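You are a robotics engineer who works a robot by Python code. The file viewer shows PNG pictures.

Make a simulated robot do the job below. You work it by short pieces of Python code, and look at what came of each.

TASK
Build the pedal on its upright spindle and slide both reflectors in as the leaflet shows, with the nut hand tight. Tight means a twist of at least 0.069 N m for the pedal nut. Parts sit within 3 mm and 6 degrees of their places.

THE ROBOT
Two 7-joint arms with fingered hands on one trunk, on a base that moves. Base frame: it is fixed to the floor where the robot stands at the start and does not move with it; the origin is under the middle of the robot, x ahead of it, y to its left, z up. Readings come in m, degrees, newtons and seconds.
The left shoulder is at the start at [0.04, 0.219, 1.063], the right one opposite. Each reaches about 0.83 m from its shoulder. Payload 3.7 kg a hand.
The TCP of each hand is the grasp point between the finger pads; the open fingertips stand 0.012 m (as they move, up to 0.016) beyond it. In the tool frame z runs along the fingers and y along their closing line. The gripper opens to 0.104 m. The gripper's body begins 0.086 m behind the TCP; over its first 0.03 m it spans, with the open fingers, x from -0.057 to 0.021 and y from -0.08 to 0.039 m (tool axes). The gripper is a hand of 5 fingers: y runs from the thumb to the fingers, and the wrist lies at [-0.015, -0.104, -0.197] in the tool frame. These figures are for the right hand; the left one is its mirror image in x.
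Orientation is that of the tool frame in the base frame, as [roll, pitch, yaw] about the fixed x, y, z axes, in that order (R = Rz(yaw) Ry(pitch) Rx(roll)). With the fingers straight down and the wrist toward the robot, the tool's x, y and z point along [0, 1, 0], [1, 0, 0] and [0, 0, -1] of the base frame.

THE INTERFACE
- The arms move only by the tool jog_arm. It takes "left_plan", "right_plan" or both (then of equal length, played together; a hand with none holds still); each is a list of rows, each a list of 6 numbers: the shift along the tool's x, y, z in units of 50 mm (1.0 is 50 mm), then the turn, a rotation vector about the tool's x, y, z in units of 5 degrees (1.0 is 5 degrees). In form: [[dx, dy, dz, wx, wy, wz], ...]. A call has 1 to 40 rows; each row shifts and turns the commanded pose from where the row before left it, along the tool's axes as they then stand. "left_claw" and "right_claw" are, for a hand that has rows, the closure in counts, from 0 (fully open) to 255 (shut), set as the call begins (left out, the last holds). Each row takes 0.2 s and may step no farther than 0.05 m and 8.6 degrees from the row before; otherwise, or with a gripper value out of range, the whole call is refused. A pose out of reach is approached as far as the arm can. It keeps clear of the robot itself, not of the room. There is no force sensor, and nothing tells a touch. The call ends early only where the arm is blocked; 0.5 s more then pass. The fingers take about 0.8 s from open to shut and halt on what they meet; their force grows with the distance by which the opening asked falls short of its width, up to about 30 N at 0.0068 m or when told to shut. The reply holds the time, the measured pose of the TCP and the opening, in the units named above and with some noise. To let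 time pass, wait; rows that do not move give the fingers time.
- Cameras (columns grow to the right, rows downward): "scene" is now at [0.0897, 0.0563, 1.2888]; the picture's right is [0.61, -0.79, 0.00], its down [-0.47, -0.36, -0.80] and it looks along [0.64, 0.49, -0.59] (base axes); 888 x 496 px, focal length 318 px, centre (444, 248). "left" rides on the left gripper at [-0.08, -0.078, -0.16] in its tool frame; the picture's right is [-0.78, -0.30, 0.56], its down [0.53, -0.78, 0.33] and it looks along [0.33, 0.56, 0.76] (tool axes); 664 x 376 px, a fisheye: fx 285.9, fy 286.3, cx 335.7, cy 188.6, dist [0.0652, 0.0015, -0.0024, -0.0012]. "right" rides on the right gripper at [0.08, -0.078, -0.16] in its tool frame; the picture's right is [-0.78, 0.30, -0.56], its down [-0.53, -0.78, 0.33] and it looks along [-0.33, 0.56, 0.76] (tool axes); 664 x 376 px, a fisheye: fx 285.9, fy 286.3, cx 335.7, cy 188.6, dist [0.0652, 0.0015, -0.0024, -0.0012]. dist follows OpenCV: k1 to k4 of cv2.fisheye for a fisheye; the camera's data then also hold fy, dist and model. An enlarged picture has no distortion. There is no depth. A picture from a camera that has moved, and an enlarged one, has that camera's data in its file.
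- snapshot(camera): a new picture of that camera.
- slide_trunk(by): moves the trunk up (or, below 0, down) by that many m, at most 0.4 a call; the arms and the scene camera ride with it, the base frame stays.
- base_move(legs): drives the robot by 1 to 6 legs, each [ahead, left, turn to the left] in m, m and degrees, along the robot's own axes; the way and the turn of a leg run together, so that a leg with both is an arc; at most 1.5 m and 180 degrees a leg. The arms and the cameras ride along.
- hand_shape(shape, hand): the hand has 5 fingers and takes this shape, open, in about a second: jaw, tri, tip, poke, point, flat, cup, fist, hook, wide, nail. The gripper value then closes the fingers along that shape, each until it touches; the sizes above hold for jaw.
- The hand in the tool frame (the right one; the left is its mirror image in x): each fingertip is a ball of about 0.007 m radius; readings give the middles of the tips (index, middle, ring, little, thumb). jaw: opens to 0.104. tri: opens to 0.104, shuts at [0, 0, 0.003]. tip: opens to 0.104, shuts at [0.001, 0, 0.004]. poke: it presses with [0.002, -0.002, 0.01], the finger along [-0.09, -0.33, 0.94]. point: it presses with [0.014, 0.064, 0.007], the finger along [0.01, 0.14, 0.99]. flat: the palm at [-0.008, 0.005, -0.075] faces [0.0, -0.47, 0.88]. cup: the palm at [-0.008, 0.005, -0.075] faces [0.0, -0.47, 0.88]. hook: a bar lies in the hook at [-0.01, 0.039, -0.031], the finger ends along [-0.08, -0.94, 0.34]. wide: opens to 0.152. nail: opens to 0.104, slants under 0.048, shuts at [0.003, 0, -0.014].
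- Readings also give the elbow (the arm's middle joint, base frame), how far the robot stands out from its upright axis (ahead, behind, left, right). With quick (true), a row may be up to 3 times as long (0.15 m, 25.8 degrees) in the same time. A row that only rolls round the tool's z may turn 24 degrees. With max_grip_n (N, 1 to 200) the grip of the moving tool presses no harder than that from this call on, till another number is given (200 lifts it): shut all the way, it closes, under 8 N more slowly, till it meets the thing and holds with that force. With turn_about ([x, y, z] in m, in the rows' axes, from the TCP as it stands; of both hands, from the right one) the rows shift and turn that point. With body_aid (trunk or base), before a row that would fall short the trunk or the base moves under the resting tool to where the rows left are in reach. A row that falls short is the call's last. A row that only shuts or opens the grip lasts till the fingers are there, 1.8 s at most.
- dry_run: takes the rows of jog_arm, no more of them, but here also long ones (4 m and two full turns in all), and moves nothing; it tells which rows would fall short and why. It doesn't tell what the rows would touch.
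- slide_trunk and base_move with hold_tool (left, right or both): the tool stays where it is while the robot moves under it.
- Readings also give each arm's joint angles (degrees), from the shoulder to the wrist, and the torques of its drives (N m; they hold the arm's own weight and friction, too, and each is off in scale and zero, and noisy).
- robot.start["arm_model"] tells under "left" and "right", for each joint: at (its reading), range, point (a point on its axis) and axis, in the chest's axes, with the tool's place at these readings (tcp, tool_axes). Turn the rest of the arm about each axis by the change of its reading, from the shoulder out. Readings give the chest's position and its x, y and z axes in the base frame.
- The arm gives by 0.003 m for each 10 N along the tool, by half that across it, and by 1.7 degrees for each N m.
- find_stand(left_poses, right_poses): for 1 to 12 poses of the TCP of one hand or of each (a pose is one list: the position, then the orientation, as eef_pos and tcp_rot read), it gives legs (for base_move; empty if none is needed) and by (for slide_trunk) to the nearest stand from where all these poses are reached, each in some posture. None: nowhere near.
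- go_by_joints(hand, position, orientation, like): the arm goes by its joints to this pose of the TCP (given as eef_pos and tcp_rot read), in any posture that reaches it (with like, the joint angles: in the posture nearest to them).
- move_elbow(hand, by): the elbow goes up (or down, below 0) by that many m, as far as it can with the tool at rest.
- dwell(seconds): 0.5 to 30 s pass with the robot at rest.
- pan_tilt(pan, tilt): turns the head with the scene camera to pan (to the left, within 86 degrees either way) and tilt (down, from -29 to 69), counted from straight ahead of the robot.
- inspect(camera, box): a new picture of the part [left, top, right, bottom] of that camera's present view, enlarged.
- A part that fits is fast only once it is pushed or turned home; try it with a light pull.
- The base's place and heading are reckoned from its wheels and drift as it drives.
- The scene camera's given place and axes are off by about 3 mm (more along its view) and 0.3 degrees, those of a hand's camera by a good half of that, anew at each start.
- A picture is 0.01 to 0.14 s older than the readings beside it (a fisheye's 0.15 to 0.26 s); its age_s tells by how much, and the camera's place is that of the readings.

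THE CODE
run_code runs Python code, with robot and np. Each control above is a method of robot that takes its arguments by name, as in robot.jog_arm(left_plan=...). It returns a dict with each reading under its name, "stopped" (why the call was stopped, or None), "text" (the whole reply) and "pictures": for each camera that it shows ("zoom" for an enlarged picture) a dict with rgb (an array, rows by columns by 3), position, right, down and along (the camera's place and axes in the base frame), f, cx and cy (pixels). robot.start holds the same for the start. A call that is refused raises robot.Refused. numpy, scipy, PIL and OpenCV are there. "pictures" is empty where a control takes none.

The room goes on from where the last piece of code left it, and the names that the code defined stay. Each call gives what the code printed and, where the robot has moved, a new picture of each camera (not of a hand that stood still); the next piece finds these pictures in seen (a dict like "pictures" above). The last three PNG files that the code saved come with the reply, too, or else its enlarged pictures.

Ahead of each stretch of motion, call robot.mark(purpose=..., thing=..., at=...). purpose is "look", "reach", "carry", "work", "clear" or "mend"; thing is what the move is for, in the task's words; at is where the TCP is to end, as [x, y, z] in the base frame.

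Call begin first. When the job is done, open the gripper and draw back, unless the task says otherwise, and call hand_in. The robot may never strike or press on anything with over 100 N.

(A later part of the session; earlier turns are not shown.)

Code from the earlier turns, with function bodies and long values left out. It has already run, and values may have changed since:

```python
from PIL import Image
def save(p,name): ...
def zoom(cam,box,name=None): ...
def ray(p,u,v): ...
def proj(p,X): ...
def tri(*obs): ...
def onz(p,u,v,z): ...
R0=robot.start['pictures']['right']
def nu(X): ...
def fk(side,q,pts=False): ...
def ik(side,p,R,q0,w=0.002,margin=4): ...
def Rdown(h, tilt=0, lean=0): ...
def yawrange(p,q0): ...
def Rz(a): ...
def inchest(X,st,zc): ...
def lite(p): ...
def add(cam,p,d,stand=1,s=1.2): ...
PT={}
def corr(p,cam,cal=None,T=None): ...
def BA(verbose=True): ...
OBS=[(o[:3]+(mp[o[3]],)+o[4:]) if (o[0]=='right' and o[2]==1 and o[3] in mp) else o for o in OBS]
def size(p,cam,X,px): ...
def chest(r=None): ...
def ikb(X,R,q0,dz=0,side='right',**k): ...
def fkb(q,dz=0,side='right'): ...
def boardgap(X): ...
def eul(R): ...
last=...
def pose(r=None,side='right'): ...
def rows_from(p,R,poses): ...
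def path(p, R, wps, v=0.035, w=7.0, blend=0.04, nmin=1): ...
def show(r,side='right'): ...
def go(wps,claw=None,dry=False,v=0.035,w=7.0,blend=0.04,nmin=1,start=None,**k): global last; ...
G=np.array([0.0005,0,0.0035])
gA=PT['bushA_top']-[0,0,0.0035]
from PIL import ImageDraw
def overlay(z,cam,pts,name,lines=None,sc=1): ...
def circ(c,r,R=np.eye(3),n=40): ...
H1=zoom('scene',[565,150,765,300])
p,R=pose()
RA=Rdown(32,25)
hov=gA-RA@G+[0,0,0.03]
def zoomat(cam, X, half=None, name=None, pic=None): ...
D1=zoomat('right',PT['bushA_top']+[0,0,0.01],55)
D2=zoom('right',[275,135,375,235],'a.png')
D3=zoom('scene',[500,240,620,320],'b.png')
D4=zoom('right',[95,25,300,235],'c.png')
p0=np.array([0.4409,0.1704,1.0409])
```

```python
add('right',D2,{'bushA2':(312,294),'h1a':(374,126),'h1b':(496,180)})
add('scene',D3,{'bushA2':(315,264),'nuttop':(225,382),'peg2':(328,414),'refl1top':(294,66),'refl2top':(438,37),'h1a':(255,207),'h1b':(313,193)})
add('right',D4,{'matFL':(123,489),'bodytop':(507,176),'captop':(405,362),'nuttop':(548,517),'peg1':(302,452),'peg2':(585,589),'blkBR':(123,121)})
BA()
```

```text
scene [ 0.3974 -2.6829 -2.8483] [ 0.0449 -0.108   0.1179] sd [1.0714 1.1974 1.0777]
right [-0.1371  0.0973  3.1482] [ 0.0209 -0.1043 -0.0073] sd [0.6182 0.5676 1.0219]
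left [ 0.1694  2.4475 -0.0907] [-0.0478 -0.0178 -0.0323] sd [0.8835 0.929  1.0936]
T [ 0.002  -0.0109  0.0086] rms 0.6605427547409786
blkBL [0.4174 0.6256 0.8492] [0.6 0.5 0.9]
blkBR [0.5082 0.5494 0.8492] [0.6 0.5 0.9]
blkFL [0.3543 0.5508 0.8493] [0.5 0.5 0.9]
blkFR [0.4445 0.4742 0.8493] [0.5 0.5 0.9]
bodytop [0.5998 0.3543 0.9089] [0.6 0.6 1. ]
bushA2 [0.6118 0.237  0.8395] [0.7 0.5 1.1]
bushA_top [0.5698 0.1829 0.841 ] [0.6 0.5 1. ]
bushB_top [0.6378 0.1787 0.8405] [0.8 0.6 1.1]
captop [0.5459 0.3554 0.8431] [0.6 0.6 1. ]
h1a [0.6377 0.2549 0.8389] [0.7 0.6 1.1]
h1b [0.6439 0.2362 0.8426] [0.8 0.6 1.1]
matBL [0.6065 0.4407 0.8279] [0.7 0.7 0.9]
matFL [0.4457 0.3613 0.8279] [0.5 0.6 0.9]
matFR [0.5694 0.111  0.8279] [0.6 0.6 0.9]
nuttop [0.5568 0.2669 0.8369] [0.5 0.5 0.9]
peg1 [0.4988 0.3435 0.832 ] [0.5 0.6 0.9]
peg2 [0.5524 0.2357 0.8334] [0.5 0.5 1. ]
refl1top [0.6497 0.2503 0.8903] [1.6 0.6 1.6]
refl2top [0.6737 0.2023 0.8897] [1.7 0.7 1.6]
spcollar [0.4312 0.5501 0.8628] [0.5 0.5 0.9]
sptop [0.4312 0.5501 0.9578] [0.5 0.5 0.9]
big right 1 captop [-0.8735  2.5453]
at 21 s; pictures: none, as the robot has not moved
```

```python
RA=Rdown(-28,23)
gA=np.r_[PT['bushA2'][:2],0.8372]
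hov=gA-RA@G+[0,0,0.022]
p,R=pose()
wps=[(np.r_[(p[:2]+hov[:2])/2+[-0.004,0.003],0.876],Rdown(-5,24)),(hov+[0,0,0.012],RA),(hov,RA)]
go(wps+[(gA-RA@G,RA)],dry=True)
print(ikb(hov,RA,last['right_joint angles']))
robot.mark(purpose='reach',thing='lower bushing',at=(gA-RA@G).round(4).tolist())
go(wps,claw=182,v=0.015,w=7)
D1=zoomat('right',PT['bushA2']+[0,0,0.008],55)
overlay(D1,'right',{},'a.png',lines=[circ(PT['bushA2'],0.007),circ(PT['bushA2']-[0,0,0.010],0.01025)])
D2=zoomat('scene',PT['bushA2']+[0,0,0.015],40,'b.png')
```

```text
every row is in reach
right fingertips at the last pose, as now bent (base frame): [[0.632, 0.225, 0.837], [0.594, 0.213, 0.88], [0.583, 0.199, 0.881], [0.576, 0.188, 0.884], [0.588, 0.248, 0.838]]
(array([ 68.1532,  67.7488, -68.7421, 120.6674,  42.17  , -83.7568, 110.8116]), np.float64(0.011471977367347381), np.float64(0.007339667628536502))
t 24.1 stop None pos [0.6108, 0.2353, 0.8625] rot [-179.9, -23.3, 62.1] w 0.0278 q [71.8, 69.1, -74.3, 120.8, 42.4, -81.0, 112.7] tips [-0.0001, 0.0218, 0.0051] [-0.0003, -0.0217, 0.0028] chest [0.0213, 0.3265, 1.0659]
err mm [-0.1363 -0.0906  0.2736] deg [-0.1393 -0.2999  0.0922]
at 24 s; pictures: scene, right, a.png, b.png
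```

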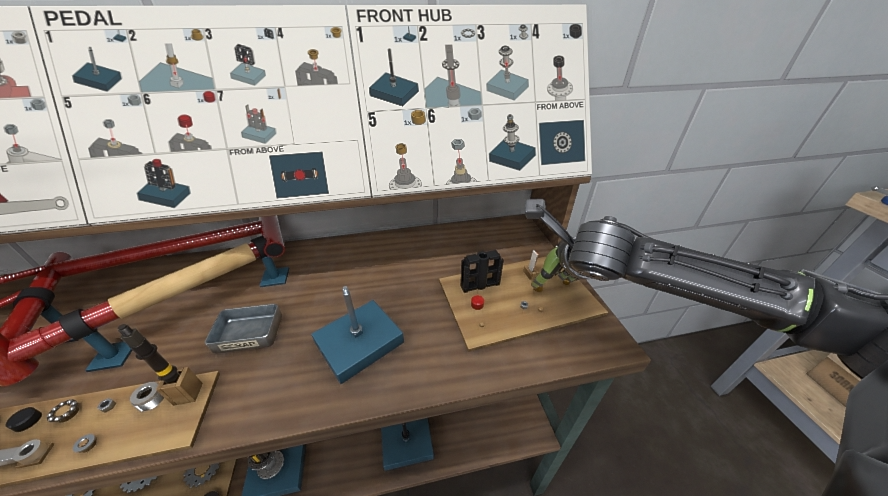

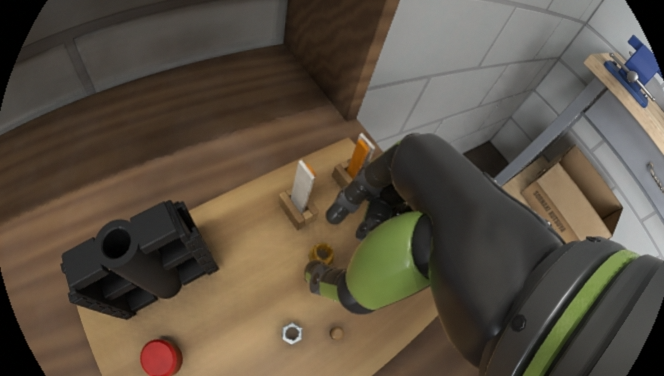

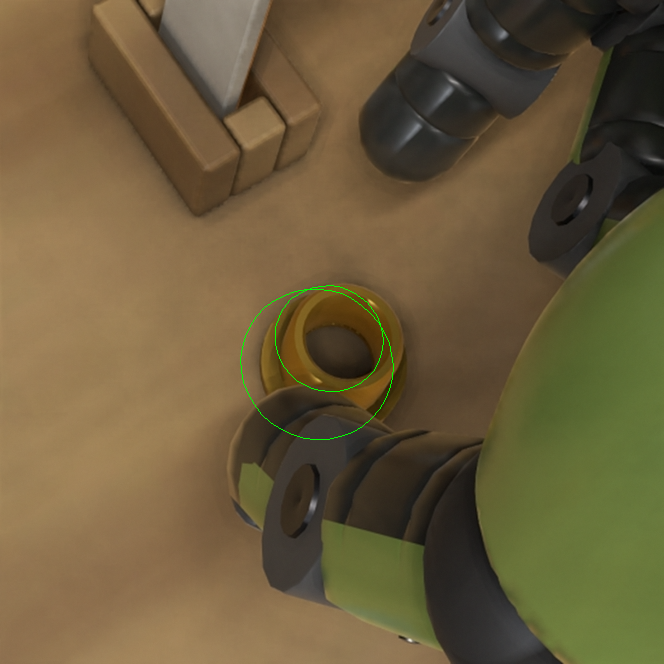

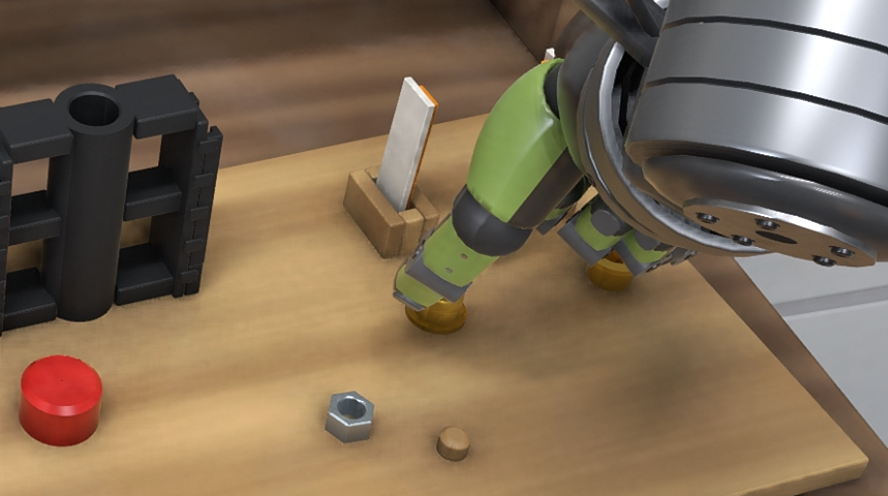

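```python
E1=zoom('right',[265,300,355,376]);E2=zoom('right',[55,190,230,376]);E3=zoom('right',[270,120,390,240])
overlay(E1,'right',{k:PT[k] for k in('nuttop','peg2')},'a.png')
overlay(E2,'right',{k:PT[k] for k in('bodytop','captop','matBL')},'b.png')
overlay(E3,'right',{k:PT[k] for k in('refl1top','refl2top','h1a','h1b')},'c.png')
print(robot.snapshot(camera='right')['text'])
```

```text
taken
at 24 s; pictures: a.png, b.png, c.png
```

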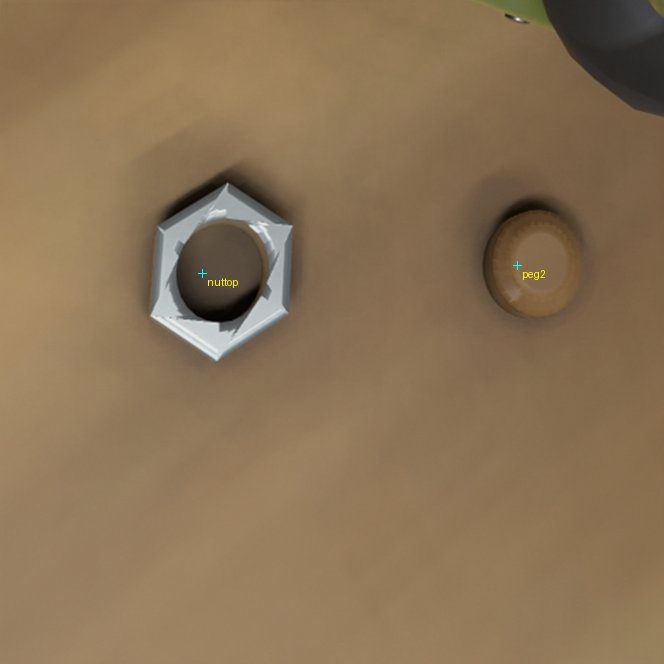

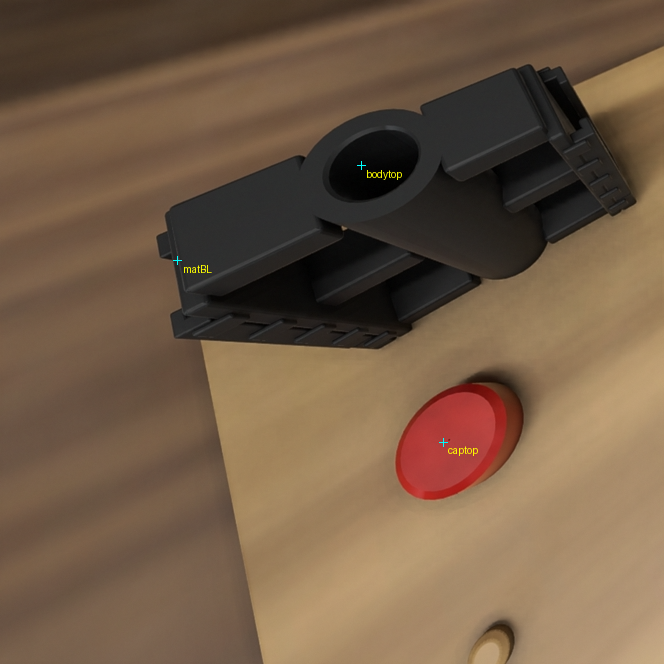

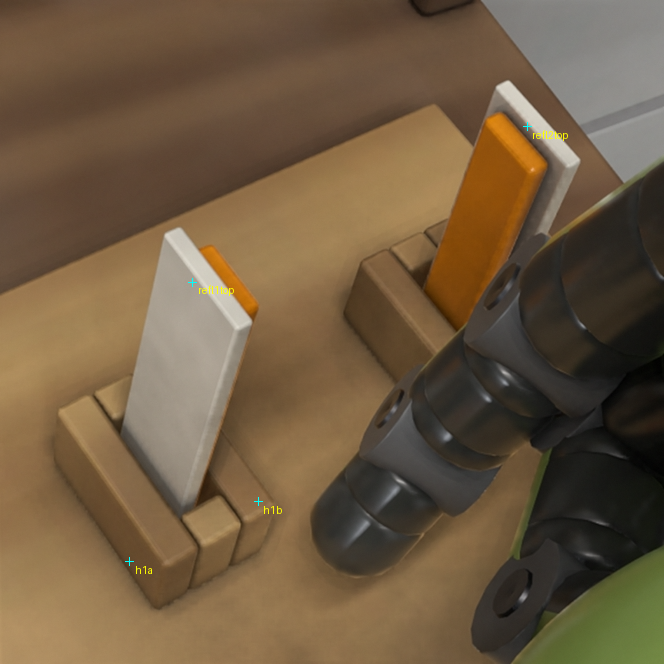

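```python
OBS=[o for o in OBS if o[3] not in('h1a','h1b')]
add('right',D1,{'bushA2':(349,337)})
add('right',E1,{'nuttop':(222,272),'peg2':(537,262)},s=1.5)
add('right',E2,{'bodytop':(371,163),'captop':(451,441)})
add('right',E3,{'refl1top':(208,278),'refl2top':(537,122)},s=2)
add('scene',D2,{'bodytop':(94,106),'captop':(61,380),'nuttop':(351,406),'peg2':(454,438),'refl1top':(421,92)})
BA()
p,R=pose();print(proj(corr(D1,'right'),p+R@np.array(last['right_fingertips'][0])),proj(D1,p+R@np.array(last['right_fingertips'][0])),proj(corr(D1,'right'),p+R@np.array(last['right_fingertips'][4])))
print(R.T@(D1['position']-p))
```

```text
scene [ 0.7396 -2.6066 -3.5728] [ 0.0063 -0.0831  0.109 ] sd [1.0154 1.148  0.9645]
right [-0.8384  0.8668  2.6708] [ 0.0228 -0.024   0.0397] sd [0.416  0.5147 0.8757]
left [ 0.4812  2.7143 -0.5585] [-0.024  -0.009  -0.0175] sd [0.8808 0.9339 0.9848]
T [ 0.0017 -0.0109  0.0081] rms 0.6812318262526955
blkBL [0.4171 0.625  0.8491] [0.6 0.5 0.9]
blkBR [0.5079 0.5486 0.8491] [0.5 0.5 0.8]
blkFL [0.3539 0.5502 0.8492] [0.5 0.5 0.8]
blkFR [0.4441 0.4735 0.8492] [0.5 0.4 0.8]
bodytop [0.5992 0.3532 0.9093] [0.4 0.4 0.9]
bushA2 [0.6103 0.2358 0.8409] [0.3 0.3 0.9]
bushA_top [0.569  0.182  0.8412] [0.5 0.4 1. ]
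bushB_top [0.637  0.1777 0.8407] [0.7 0.5 1.1]
captop [0.5453 0.3545 0.8436] [0.4 0.4 0.9]
matBL [0.606  0.4397 0.828 ] [0.6 0.6 0.9]
matFL [0.4452 0.3605 0.828 ] [0.5 0.5 0.9]
matFR [0.5686 0.11   0.828 ] [0.5 0.5 0.9]
nuttop [0.5559 0.266  0.8373] [0.3 0.3 0.9]
peg1 [0.4983 0.3427 0.8322] [0.4 0.5 0.9]
peg2 [0.5516 0.2348 0.8337] [0.3 0.3 0.9]
refl1top [0.6498 0.2491 0.8896] [0.8 0.4 1.2]
refl2top [0.6741 0.2011 0.8889] [0.9 0.5 1.2]
spcollar [0.4308 0.5494 0.8627] [0.5 0.4 0.9]
sptop [0.4308 0.5494 0.9577] [0.5 0.4 0.9]
[412.1358 128.9989] [404.803  133.1467] [308.9545 451.2935]
[ 0.0795 -0.0775 -0.1605]
at 24 s; pictures: none, as the robot has not moved
```

```python
G=np.array([0,0,0.004])
gA=np.r_[PT['bushA2'][:2],0.8376]
go([(gA-RA@G,RA)],v=0.008,nmin=3)
def grip(c,n=None,rows=1):
    global last
    k={} if n is None else {'max_grip_n':n}
    last=robot.jog_arm(right_plan=[[0]*6]*rows,right_claw=int(c),**k);show(last);return last
Dpre=zoomat('right',PT['bushA2'],50)
overlay(Dpre,'right',{},'a.png',lines=[circ(PT['bushA2'],0.007),circ(PT['bushA2']-[0,0,0.011],0.01025)])
```

```text
t 25.2 stop None pos [0.6094, 0.2338, 0.8428] rot [-179.9, -22.6, 62.1] w 0.0278 q [69.3, 68.7, -75.4, 120.3, 39.8, -79.6, 113.8] tips [0.0, 0.0211, 0.0047] [-0.0003, -0.0217, 0.0028] chest [0.0213, 0.3265, 1.0659]
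err mm [-0.1921 -0.6018  1.518 ] deg [-0.1388  0.4001  0.0918]
at 25 s; pictures: scene, right, a.png
```

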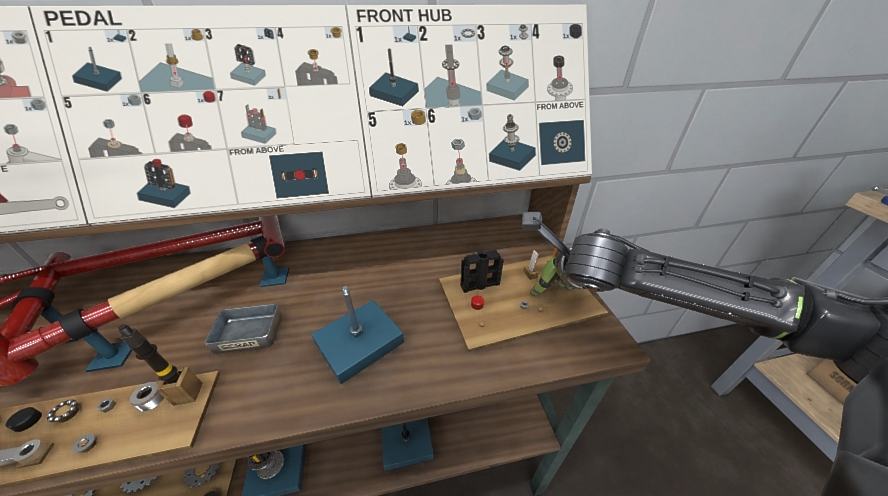

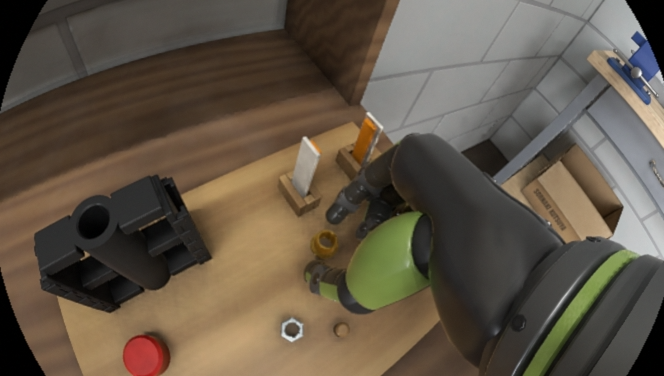

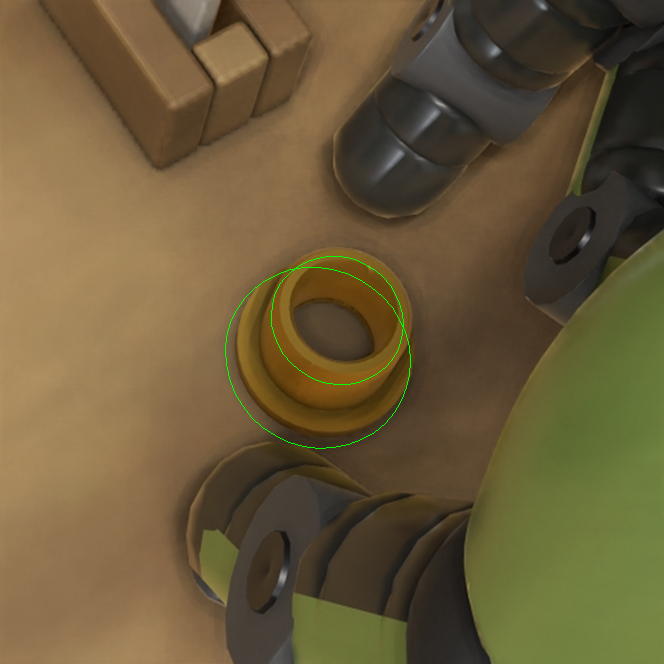

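```python
Z=zoomat('scene',PT['bushA2']+[0.01,-0.02,0.005],35)
overlay(Z,'scene',{},'a.png',lines=[circ(PT['bushA2']-[0,0,0.011],0.01025),circ(PT['bushB_top'],0.01025),circ(PT['bushB_top']-[0,0,0.013],0.007)])
E1=zoom('right',[265,300,355,376]);overlay(E1,'right',{k:PT[k] for k in('nuttop','peg2')},'b.png')
E3=zoom('right',[270,100,410,240]);overlay(E3,'right',{k:PT[k] for k in('refl1top','refl2top','bushB_top')},'c.png')
print(last['text'])
```

```text
clock: 25.2
left_eef_pos: [0.1314, 0.8824, 1.1604]
left_tcp_rot: [180.0, 0.0, 113.4]
left_gripper_width: 0.1037
left_shape: jaw
left_fingertips: [[-0.0064, 0.0576, 0.0032], [0.0106, 0.0587, 0.0039], [0.0282, 0.0606, -0.0001], [0.0431, 0.0568, -0.0181], [0.0003, -0.0592, 0.0015]]
left_joint angles: [35.0, 114.2, 3.4, 98.3, 114.2, -87.7, 9.0]
left_joint torques: [2.34, 10.01, 5.48, -2.29, -0.05, 0.66, -0.15]
left_elbow: [-0.1971, 0.7843, 1.1832]
right_eef_pos: [0.6094, 0.2338, 0.8428]
right_tcp_rot: [-179.9, -22.6, 62.1]
right_gripper_width: 0.0278
right_shape: tip
right_fingertips: [[0.0, 0.0211, 0.0047], [-0.009, -0.005, -0.0474], [-0.0248, -0.0075, -0.0546], [-0.0361, -0.008, -0.0621], [-0.0003, -0.0217, 0.0028]]
right_joint angles: [69.3, 68.7, -75.4, 120.3, 39.8, -79.6, 113.8]
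right_joint torques: [10.4, 1.23, 6.39, 0.29, -0.63, 0.16, -0.01]
right_elbow: [0.3783, -0.0735, 1.0226]
right joints allow a turn about the tool's z of: [80.0, -60.0]
trunk travel left (down, up): [-0.303, 0.168]
robot x, y, heading: [0.0179, 0.3276, 23.5]
stands out: [0.531, 0.398, 0.576, 0.577]
chest position: [0.0213, 0.3265, 1.0659]
chest axes: [[0.9175, 0.3977, 0.0], [-0.3977, 0.9175, -0.0004], [-0.0002, 0.0004, 1.0]]
head pan, tilt: [-13.9, 38.0]
at 26 s; pictures: a.png, b.png, c.png
```

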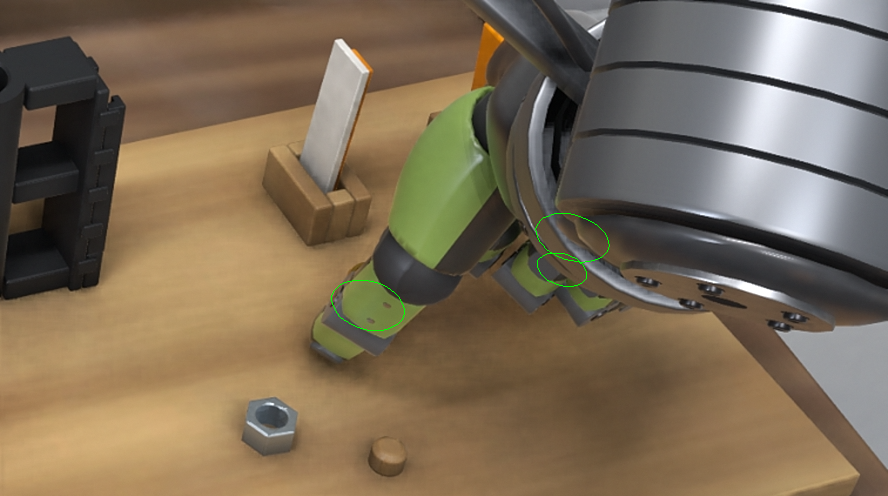

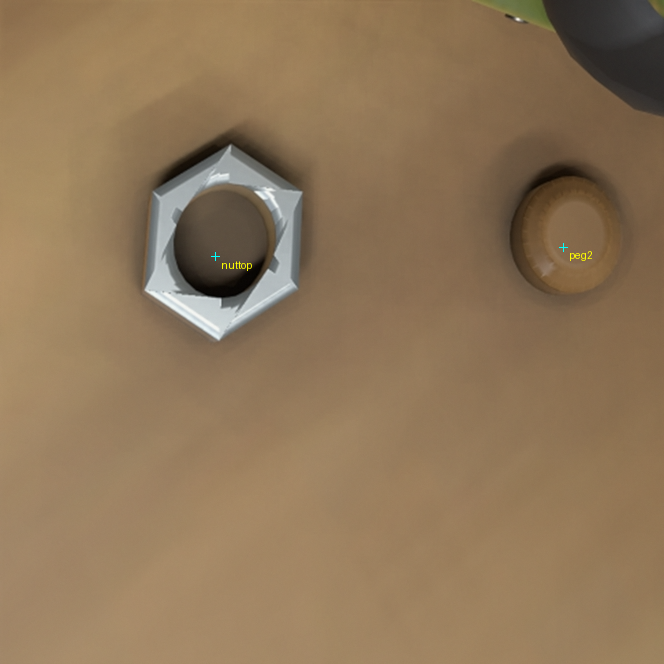

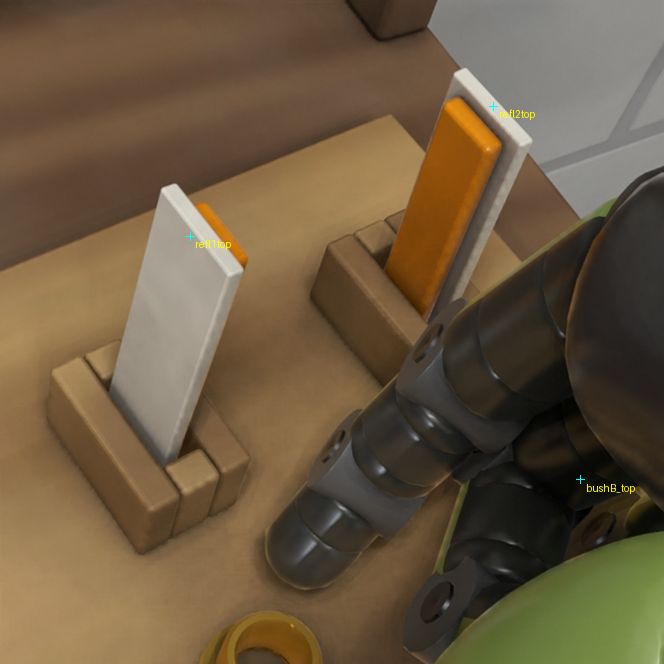

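```python
Xb=onz(corr(Dpre,'right'),346,311,0.8409);p,R=pose();print(Xb,R.T@(Xb-p))
RA=Rdown(-28,19)
gA=np.r_[Xb[:2],0.8372]
go([(gA-RA@G,RA)],v=0.004,nmin=2)
Dpre=zoomat('right',Xb,50)
overlay(Dpre,'right',{},'a.png',lines=[circ(Xb,0.007),circ(Xb-[0,0,0.011],0.01025),[pose()[0]+pose()[1]@np.array(last['right_fingertips'][i]) for i in (0,4)]])
```

```text
[0.6111 0.2348 0.8409] [0.0008 0.0011 0.0024]
t 26.5 stop None pos [0.6108, 0.2345, 0.8413] rot [179.8, -19.4, 61.7] w 0.032 q [70.5, 66.6, -75.6, 118.8, 41.0, -83.4, 111.8] tips [0.0, 0.0211, 0.0047] [0.0011, -0.0228, 0.0032] chest [0.021, 0.3269, 1.0659]
err mm [0.2748 0.8811 0.3179] deg [ 0.2987 -0.3995 -0.284 ]
at 27 s; pictures: scene, right, a.png
```

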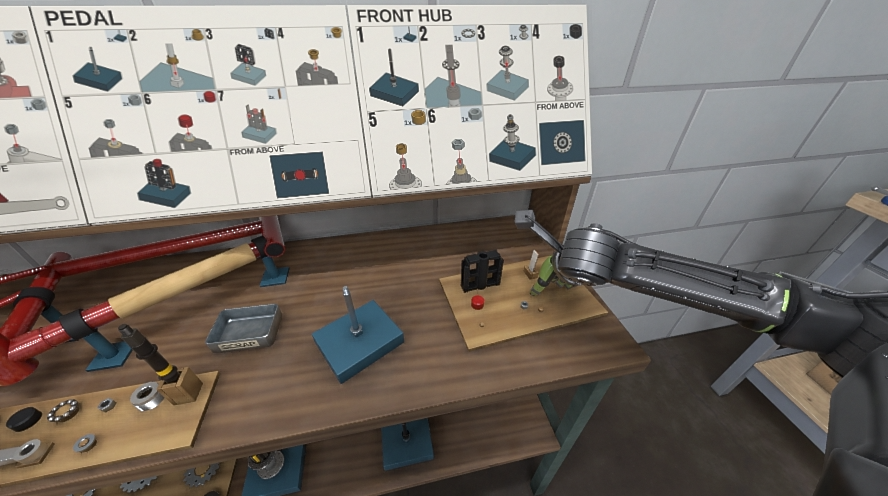

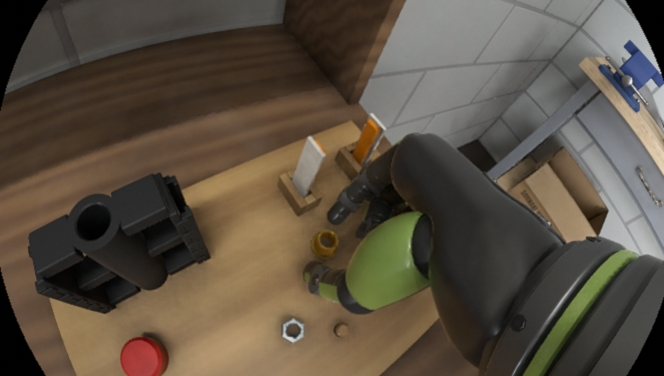

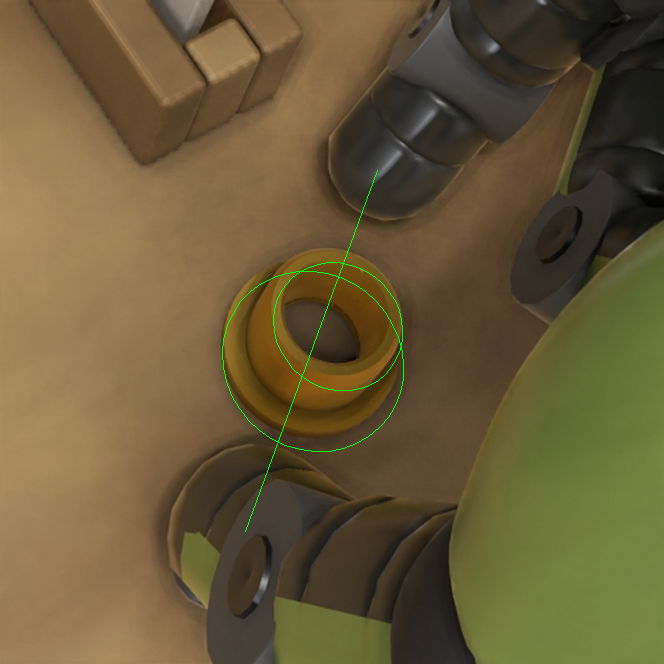

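```python
grip(255,10)
p,R=pose();upA=R.T@np.array([0,0,1.]);print(upA)
Dg=zoomat('right',p+R@G,45,'a.png')
robot.mark(purpose='carry',thing='lower bushing',at=(PT['spcollar']+[0,0,0.014]).round(4).tolist())
```

```text
t 28.0 stop None pos [0.6104, 0.2346, 0.8412] rot [179.9, -19.4, 61.7] w 0.0062 q [70.6, 66.6, -75.5, 118.8, 41.2, -83.4, 111.8] tips [0.0001, 0.0097, 0.0046] [0.0015, -0.0149, 0.0044] chest [0.0208, 0.3268, 1.0659]
[ 0.3322  0.0016 -0.9432]
at 28 s; pictures: scene, right, a.png
```

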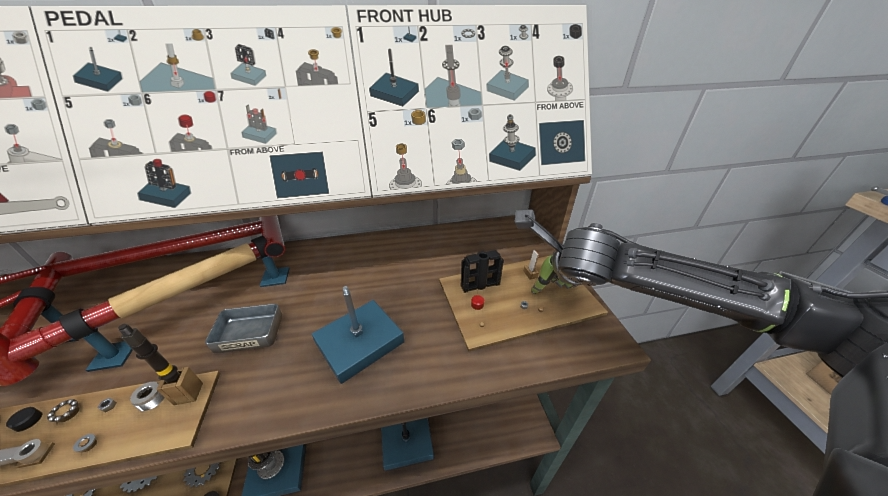

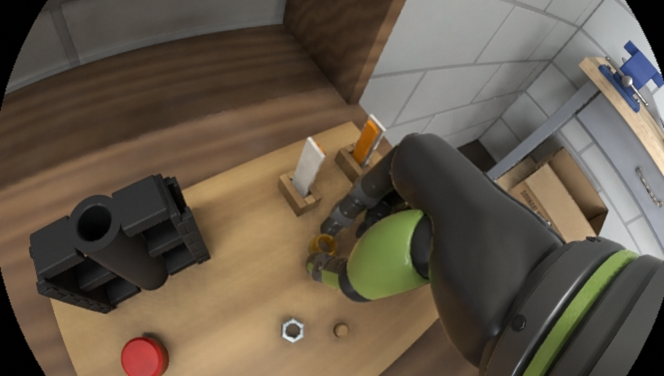

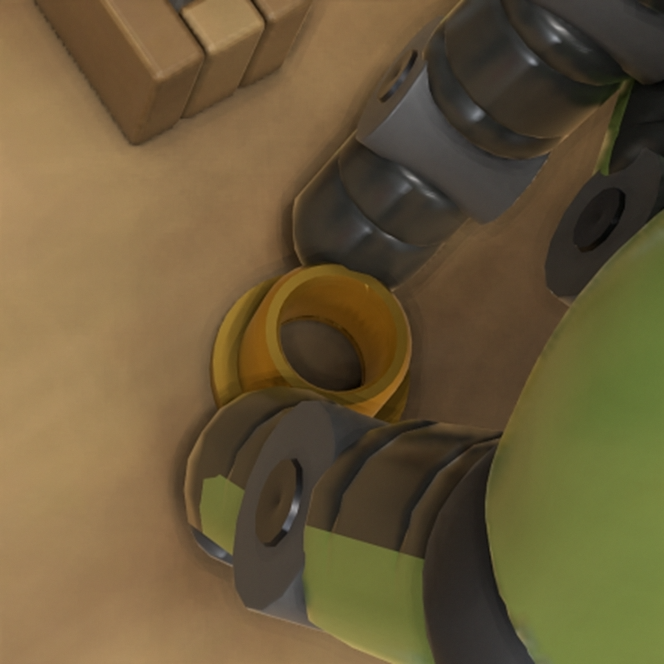

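```python
p,R=pose()
bA=R.T@(onz(corr(Dg,'right'),339,338,0.8409)-p);print('bushing top in tool',bA)
RS=Rdown(70,19.4)
sp=PT['sptop'].copy()
tgt=sp+[0,0,0.013+0.012]-RS@bA
wps=[(p+[-0.002,-0.001,0.03],R),(p+[-0.05,0.03,0.12],Rdown(-10,19.4)),(tgt+[0.015,-0.05,0.015],Rdown(62,19.4)),(tgt,RS)]
go(wps,v=0.035,w=7)
Z1=zoomat('right',sp+[0,0,0.015],45,'a.png')
Z2=zoomat('scene',sp+[0,0,0.01],30,'b.png')
Z3=zoomat('left',sp+[0,0,0.01],22,'c.png')
```

```text
bushing top in tool [ 0.0008 -0.0028  0.0006]
t 31.9 stop None pos [0.4334, 0.5517, 0.9812] rot [-179.6, -19.7, 160.1] w 0.005 q [85.1, 24.6, -65.7, 94.7, 88.8, -71.5, 28.7] tips [0.0011, 0.0105, 0.0045] [0.0015, -0.0143, 0.0048] chest [0.0216, 0.3292, 1.0684]
err mm [ 0.6969 -0.0121 -1.7521] deg [-0.4335 -0.2997  0.0953]
at 32 s; pictures: scene, right, a.png, b.png, c.png
```

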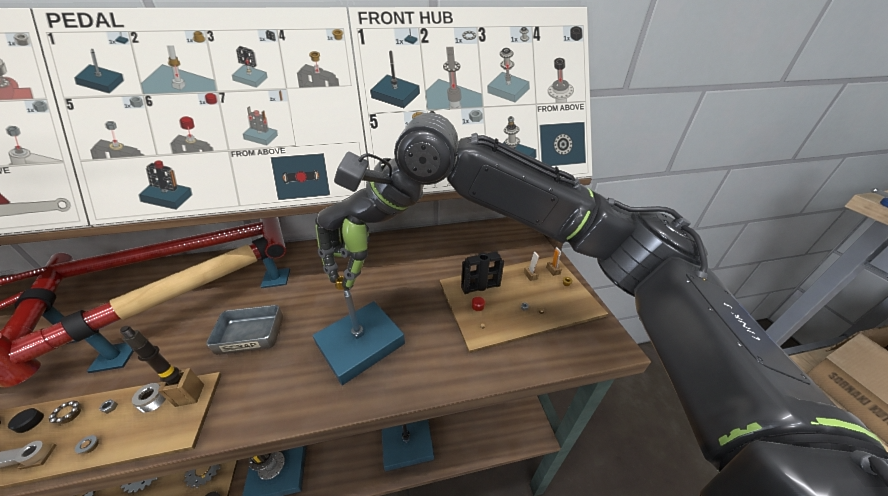

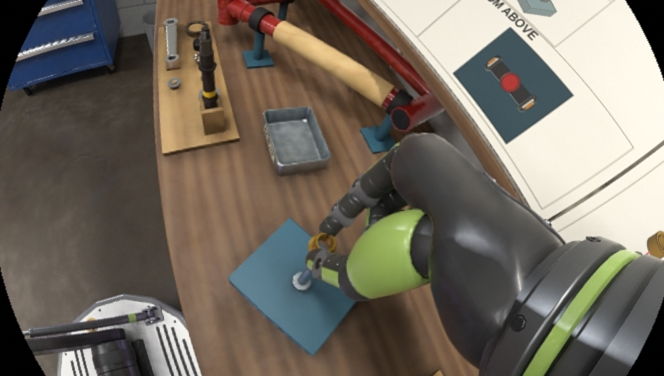

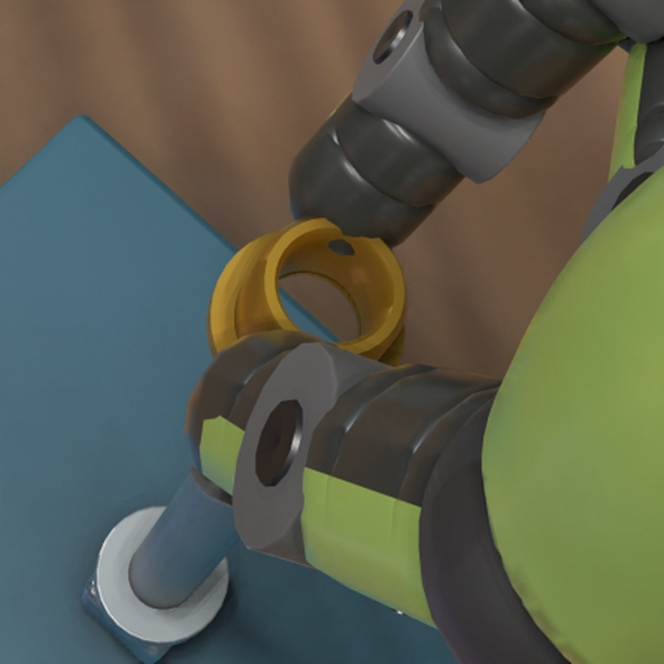

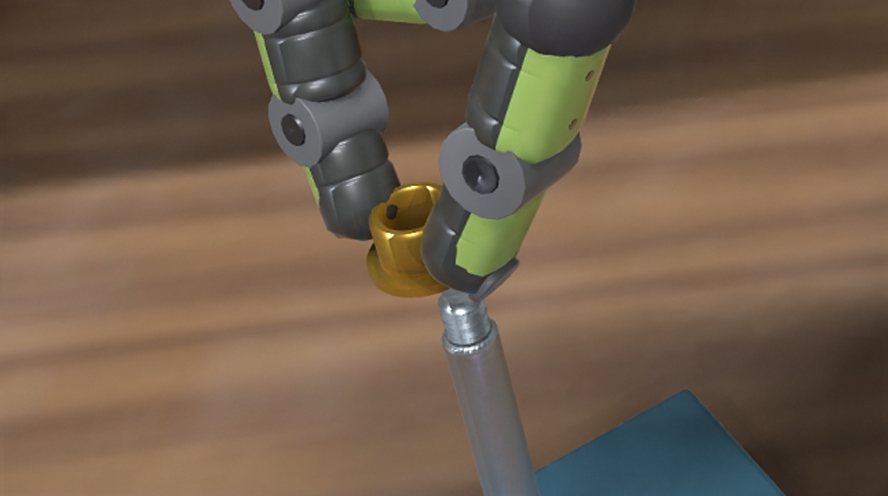

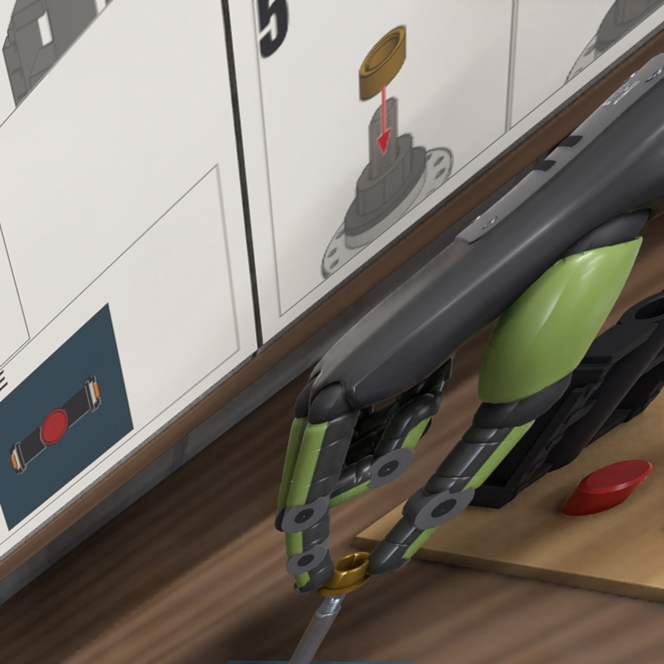

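```python
L1=robot.snapshot(camera='left')['pictures']['left'];print(proj(corr(L1,'left'),sp))
u,v=proj(corr(L1,'left'),sp+[0,0,0.008])
Z3=zoom('left',[int(u-14),max(0,int(v-14)),int(u+14),int(v+14)]);print(Z3['f'],Z3['cx'],Z3['cy'])
p,R=pose();bt=p+R@bA
for z,c,n in((Z1,'right','a.png'),(Z2,'scene','b.png'),(Z3,'left','c.png')):
    overlay(z,c,{},n,lines=[circ(bt,0.007),circ(bt-[0,0,0.011],0.01025),circ(sp,0.003),circ(sp-[0,0,0.011],0.005),circ(PT['spcollar'],0.0097)])
```

```text
[605.5364  30.8252]
1903.0 -2438.5 1999.9
at 32 s; pictures: a.png, b.png, c.png
```

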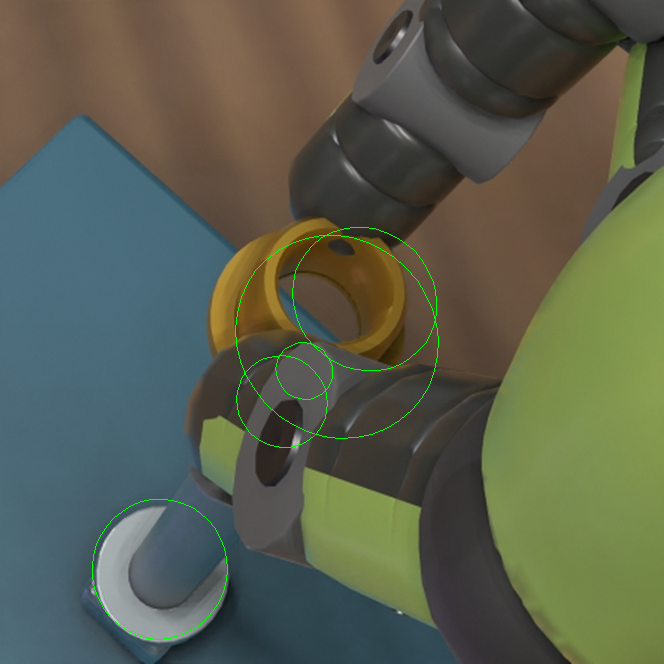

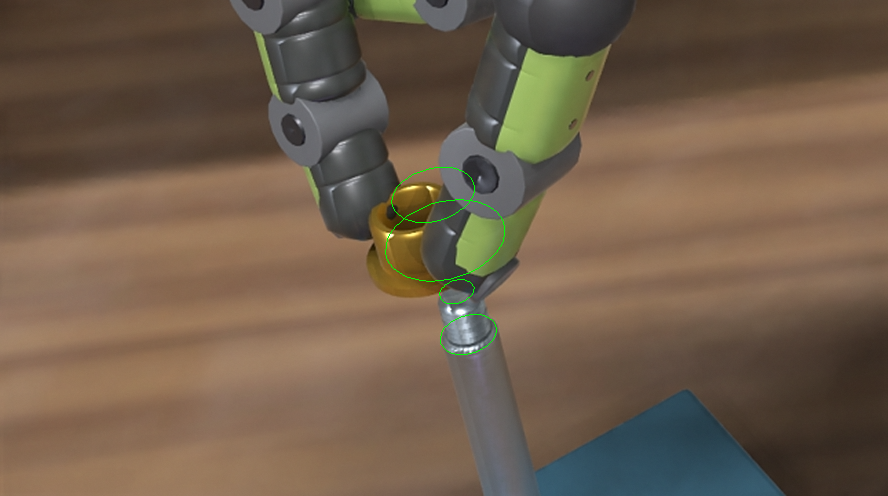

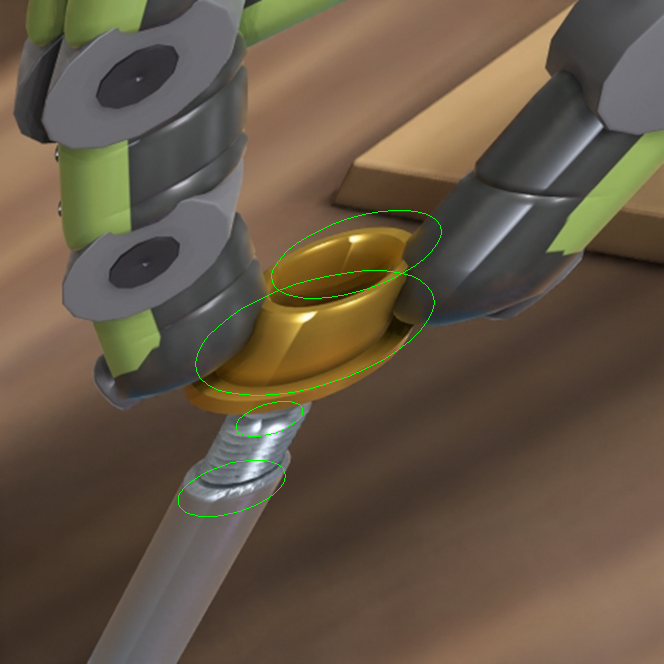

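```python
s_=robot.snapshot(camera='right');print(s_.keys())
def camM(z): 
    M=np.stack([z['right'],z['down'],z['along']],1);U,_,Vt=np.linalg.svd(M);return U@Vt
p0,R0_=pose(robot.start);CM=R0_.T@camM(R0);Cp=R0_.T@(R0['position']-p0);print(Cp)
def toolof(z):
    R=camM(z)@CM.T;return z['position']-R@Cp,R
print(pose()[0],toolof(Z1)[0],toolof(s_['pictures']['right'])[0],eul(toolof(Z1)[1]))
print(toolof(Dg)[0],Dg['f'],Dg['cx'],Dg['cy'],Z1['f'],Z1['cx'],Z1['cy'])
print((339-Dg['cx'])/Dg['f'],(338-Dg['cy'])/Dg['f'],(335-Z1['cx'])/Z1['f'],(292-Z1['cy'])/Z1['f'])
cR,cS,cL=corr(Z1,'right'),corr(Z2,'scene'),corr(Z3,'left')
print('bush',*tri((cR,335,292),(cS,412,209),(cL,342,268)))
print('bush SL',*tri((cS,412,209),(cL,342,268)))
print('shoulder',*tri((cS,470,337),(cL,237,479)))
print('collar R',onz(cR,163,575,PT['spcollar'][2]))
```

```text
dict_keys(['stopped', 'text', 'taken', 'pictures'])
[ 0.0783 -0.0778 -0.16  ]
[0.4334 0.5517 0.9812] [0.4306 0.5524 0.9824] [0.4306 0.5524 0.9824] [-179.79, -19.85, 160.12]
[0.6115 0.2347 0.8426] 2016.6 403.9 -59.6 2005.7 403.5 -94.2
-0.032182882078746394 0.1971635425964495 -0.03415266490502069 0.19255122899735752
bush [0.4287 0.551  0.9807] [1.1267 1.1891 1.1164]
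bush SL [0.4283 0.5517 0.9814] [0.9326 0.9326]
shoulder [0.4308 0.5489 0.947 ] [0.7193 0.7193]
collar R [0.4312 0.5485 0.8627]
at 32 s; pictures: none, as the robot has not moved
```

```python
print(last['pictures'].keys(), seen.keys())
p,R=pose()
for nm,z in (('last',last['pictures'].get('right')),('seen',seen.get('right')),('Z1',Z1)):
    if z is None: continue
    print(nm,z['position'],R.T@(z['position']-p),(R.T@camM(z)).T.round(4).tolist(),z['age_s'])
print(CM.T)
d=robot.dry_run(right_plan=[[0]*6]);print(d.keys());print(d['text'])
print(fkb(last['right_joint angles'])[0])
print(s_['taken'])
```

```text
dict_keys([]) dict_keys(['scene', 'right', 'left'])
seen [0.3863 0.4863 1.1597] [ 0.0809 -0.0786 -0.1601] [[-0.7775, 0.2955, -0.5551], [-0.534, -0.7765, 0.3345], [-0.3322, 0.5565, 0.7616]] 0.19
Z1 [0.3863 0.4863 1.1597] [ 0.0809 -0.0786 -0.1601] [[-0.7775, 0.2955, -0.5551], [-0.534, -0.7765, 0.3345], [-0.3322, 0.5565, 0.7616]] 0.19
[[-0.7762  0.297  -0.5562]
 [-0.5346 -0.7778  0.3306]
 [-0.3344  0.5539  0.7625]]
dict_keys(['stopped', 'text', 'every row is in reach', 'right fingertips at the last pose, as now bent (base frame)', 'pictures'])
every row is in reach
right fingertips at the last pose, as now bent (base frame): [[0.434, 0.561, 0.977], [0.457, 0.539, 1.031], [0.473, 0.531, 1.033], [0.484, 0.526, 1.034], [0.426, 0.538, 0.978]]
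[0.4326 0.5496 0.9817]
at 32 s; pictures: scene
```

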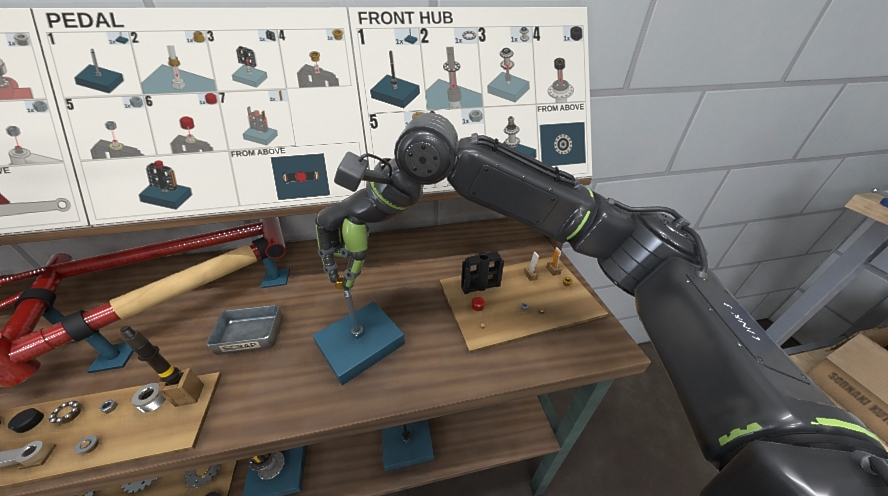

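```python
print(onz(cR,335,292,0.981))
def rel(d,dR=None,**k):
    p,R=pose();return go([(p+np.array(d),R if dR is None else dR)],**k)
p,R=pose()
go([(p+[0.0022,-0.0021,-0.004],R),(p+[0.0022,-0.0021,-0.013],R)],v=0.005,blend=0.002,max_grip_n=5)
def three(X,hr=45,hs=30,hl=14):
    global Z1,Z2,Z3,cR,cS,cL
    Z1=zoomat('right',X,hr,'a.png');Z2=zoomat('scene',X,hs,'b.png');Z3=zoomat('left',X,hl,'c.png')
    cR,cS,cL=corr(Z1,'right'),corr(Z2,'scene'),corr(Z3,'left')
three(sp+[0,0,0.004])
```

```text
[0.4286 0.5497 0.981 ]
t 33.6 stop None pos [0.435, 0.5489, 0.9687] rot [-179.7, -19.7, 159.9] w 0.0069 q [83.5, 25.4, -66.1, 95.4, 87.8, -70.4, 28.2] tips [0.0011, 0.0111, 0.0048] [0.002, -0.0155, 0.0026] chest [0.0217, 0.3291, 1.0684]
err mm [-0.6 -0.7  0.5] deg [ 0.1674 -0.0012 -0.1883]
at 34 s; pictures: scene, right, a.png, b.png, c.png
```

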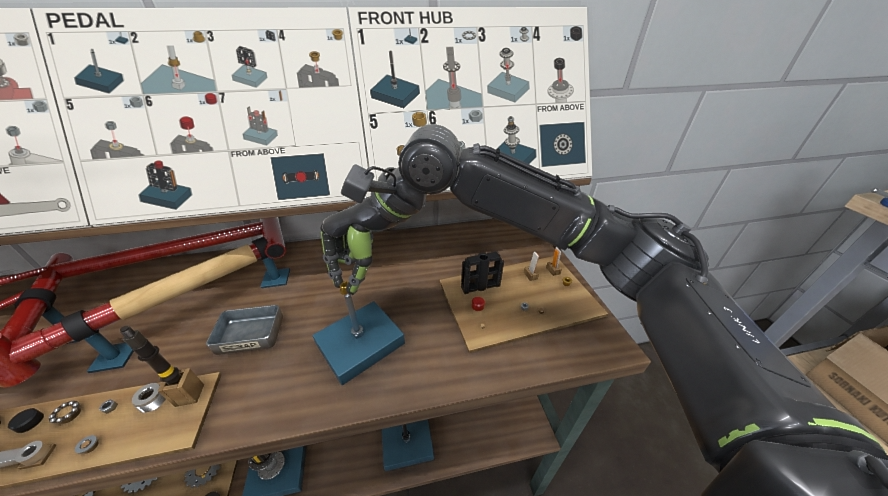

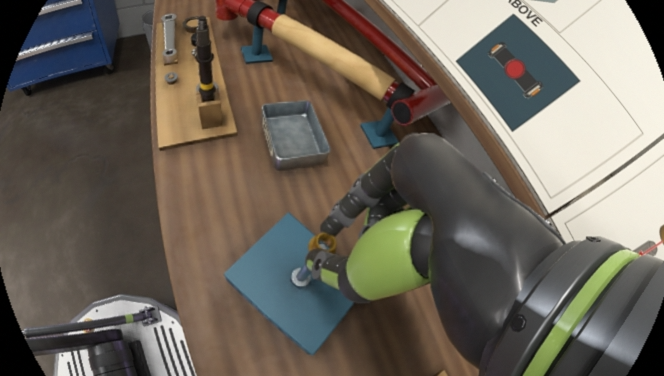

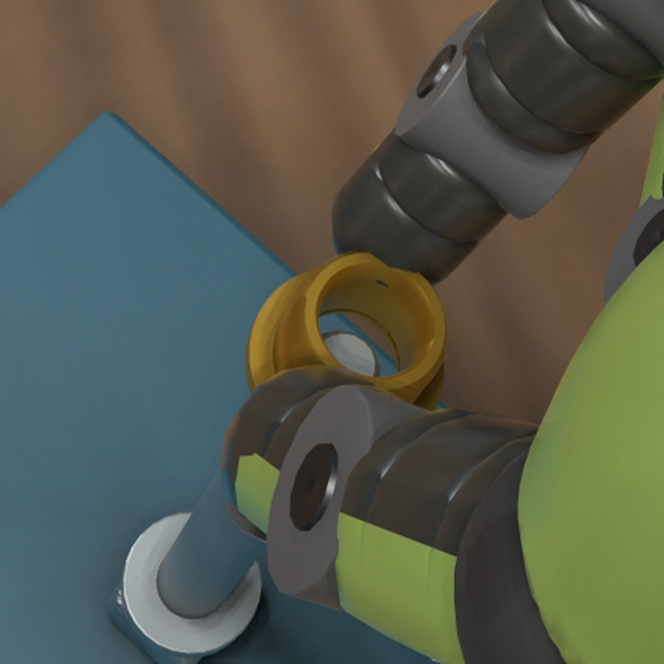

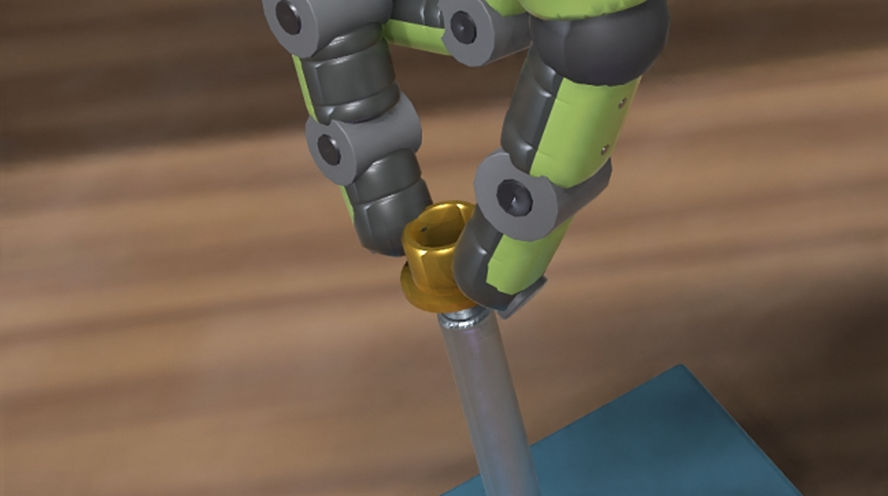

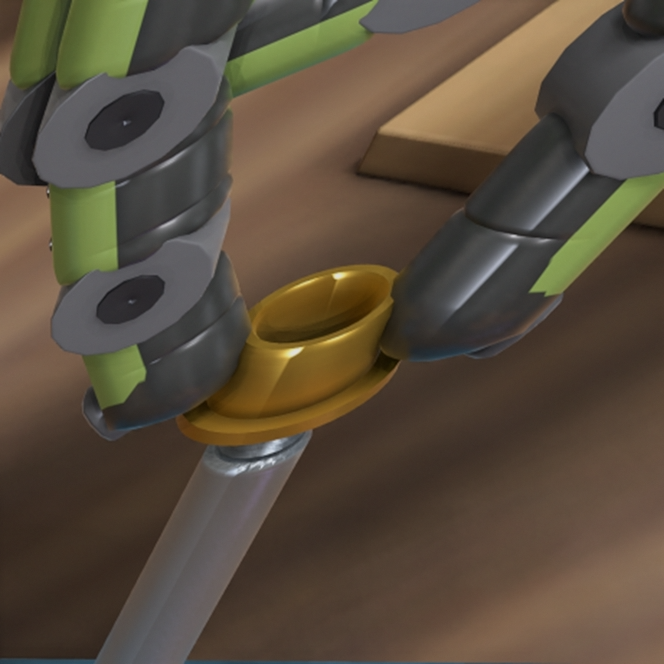

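```python
p,R=pose()
go([(p+[0.0003,0,-0.028],Rdown(70,22))],v=0.007)
three(sp+[0,0,-0.02],hl=18)
```

```text
t 35.2 stop None pos [0.436, 0.5488, 0.9399] rot [180.0, -21.9, 160.2] w 0.0054 q [80.2, 26.8, -67.6, 95.9, 87.7, -66.6, 26.8] tips [0.0011, 0.0111, 0.0048] [0.0017, -0.0144, 0.0042] chest [0.0215, 0.3292, 1.0682]
err mm [ 0.7 -0.1 -0.8] deg [-0.0748  0.1     0.1855]
at 35 s; pictures: scene, right, a.png, b.png, c.png
```

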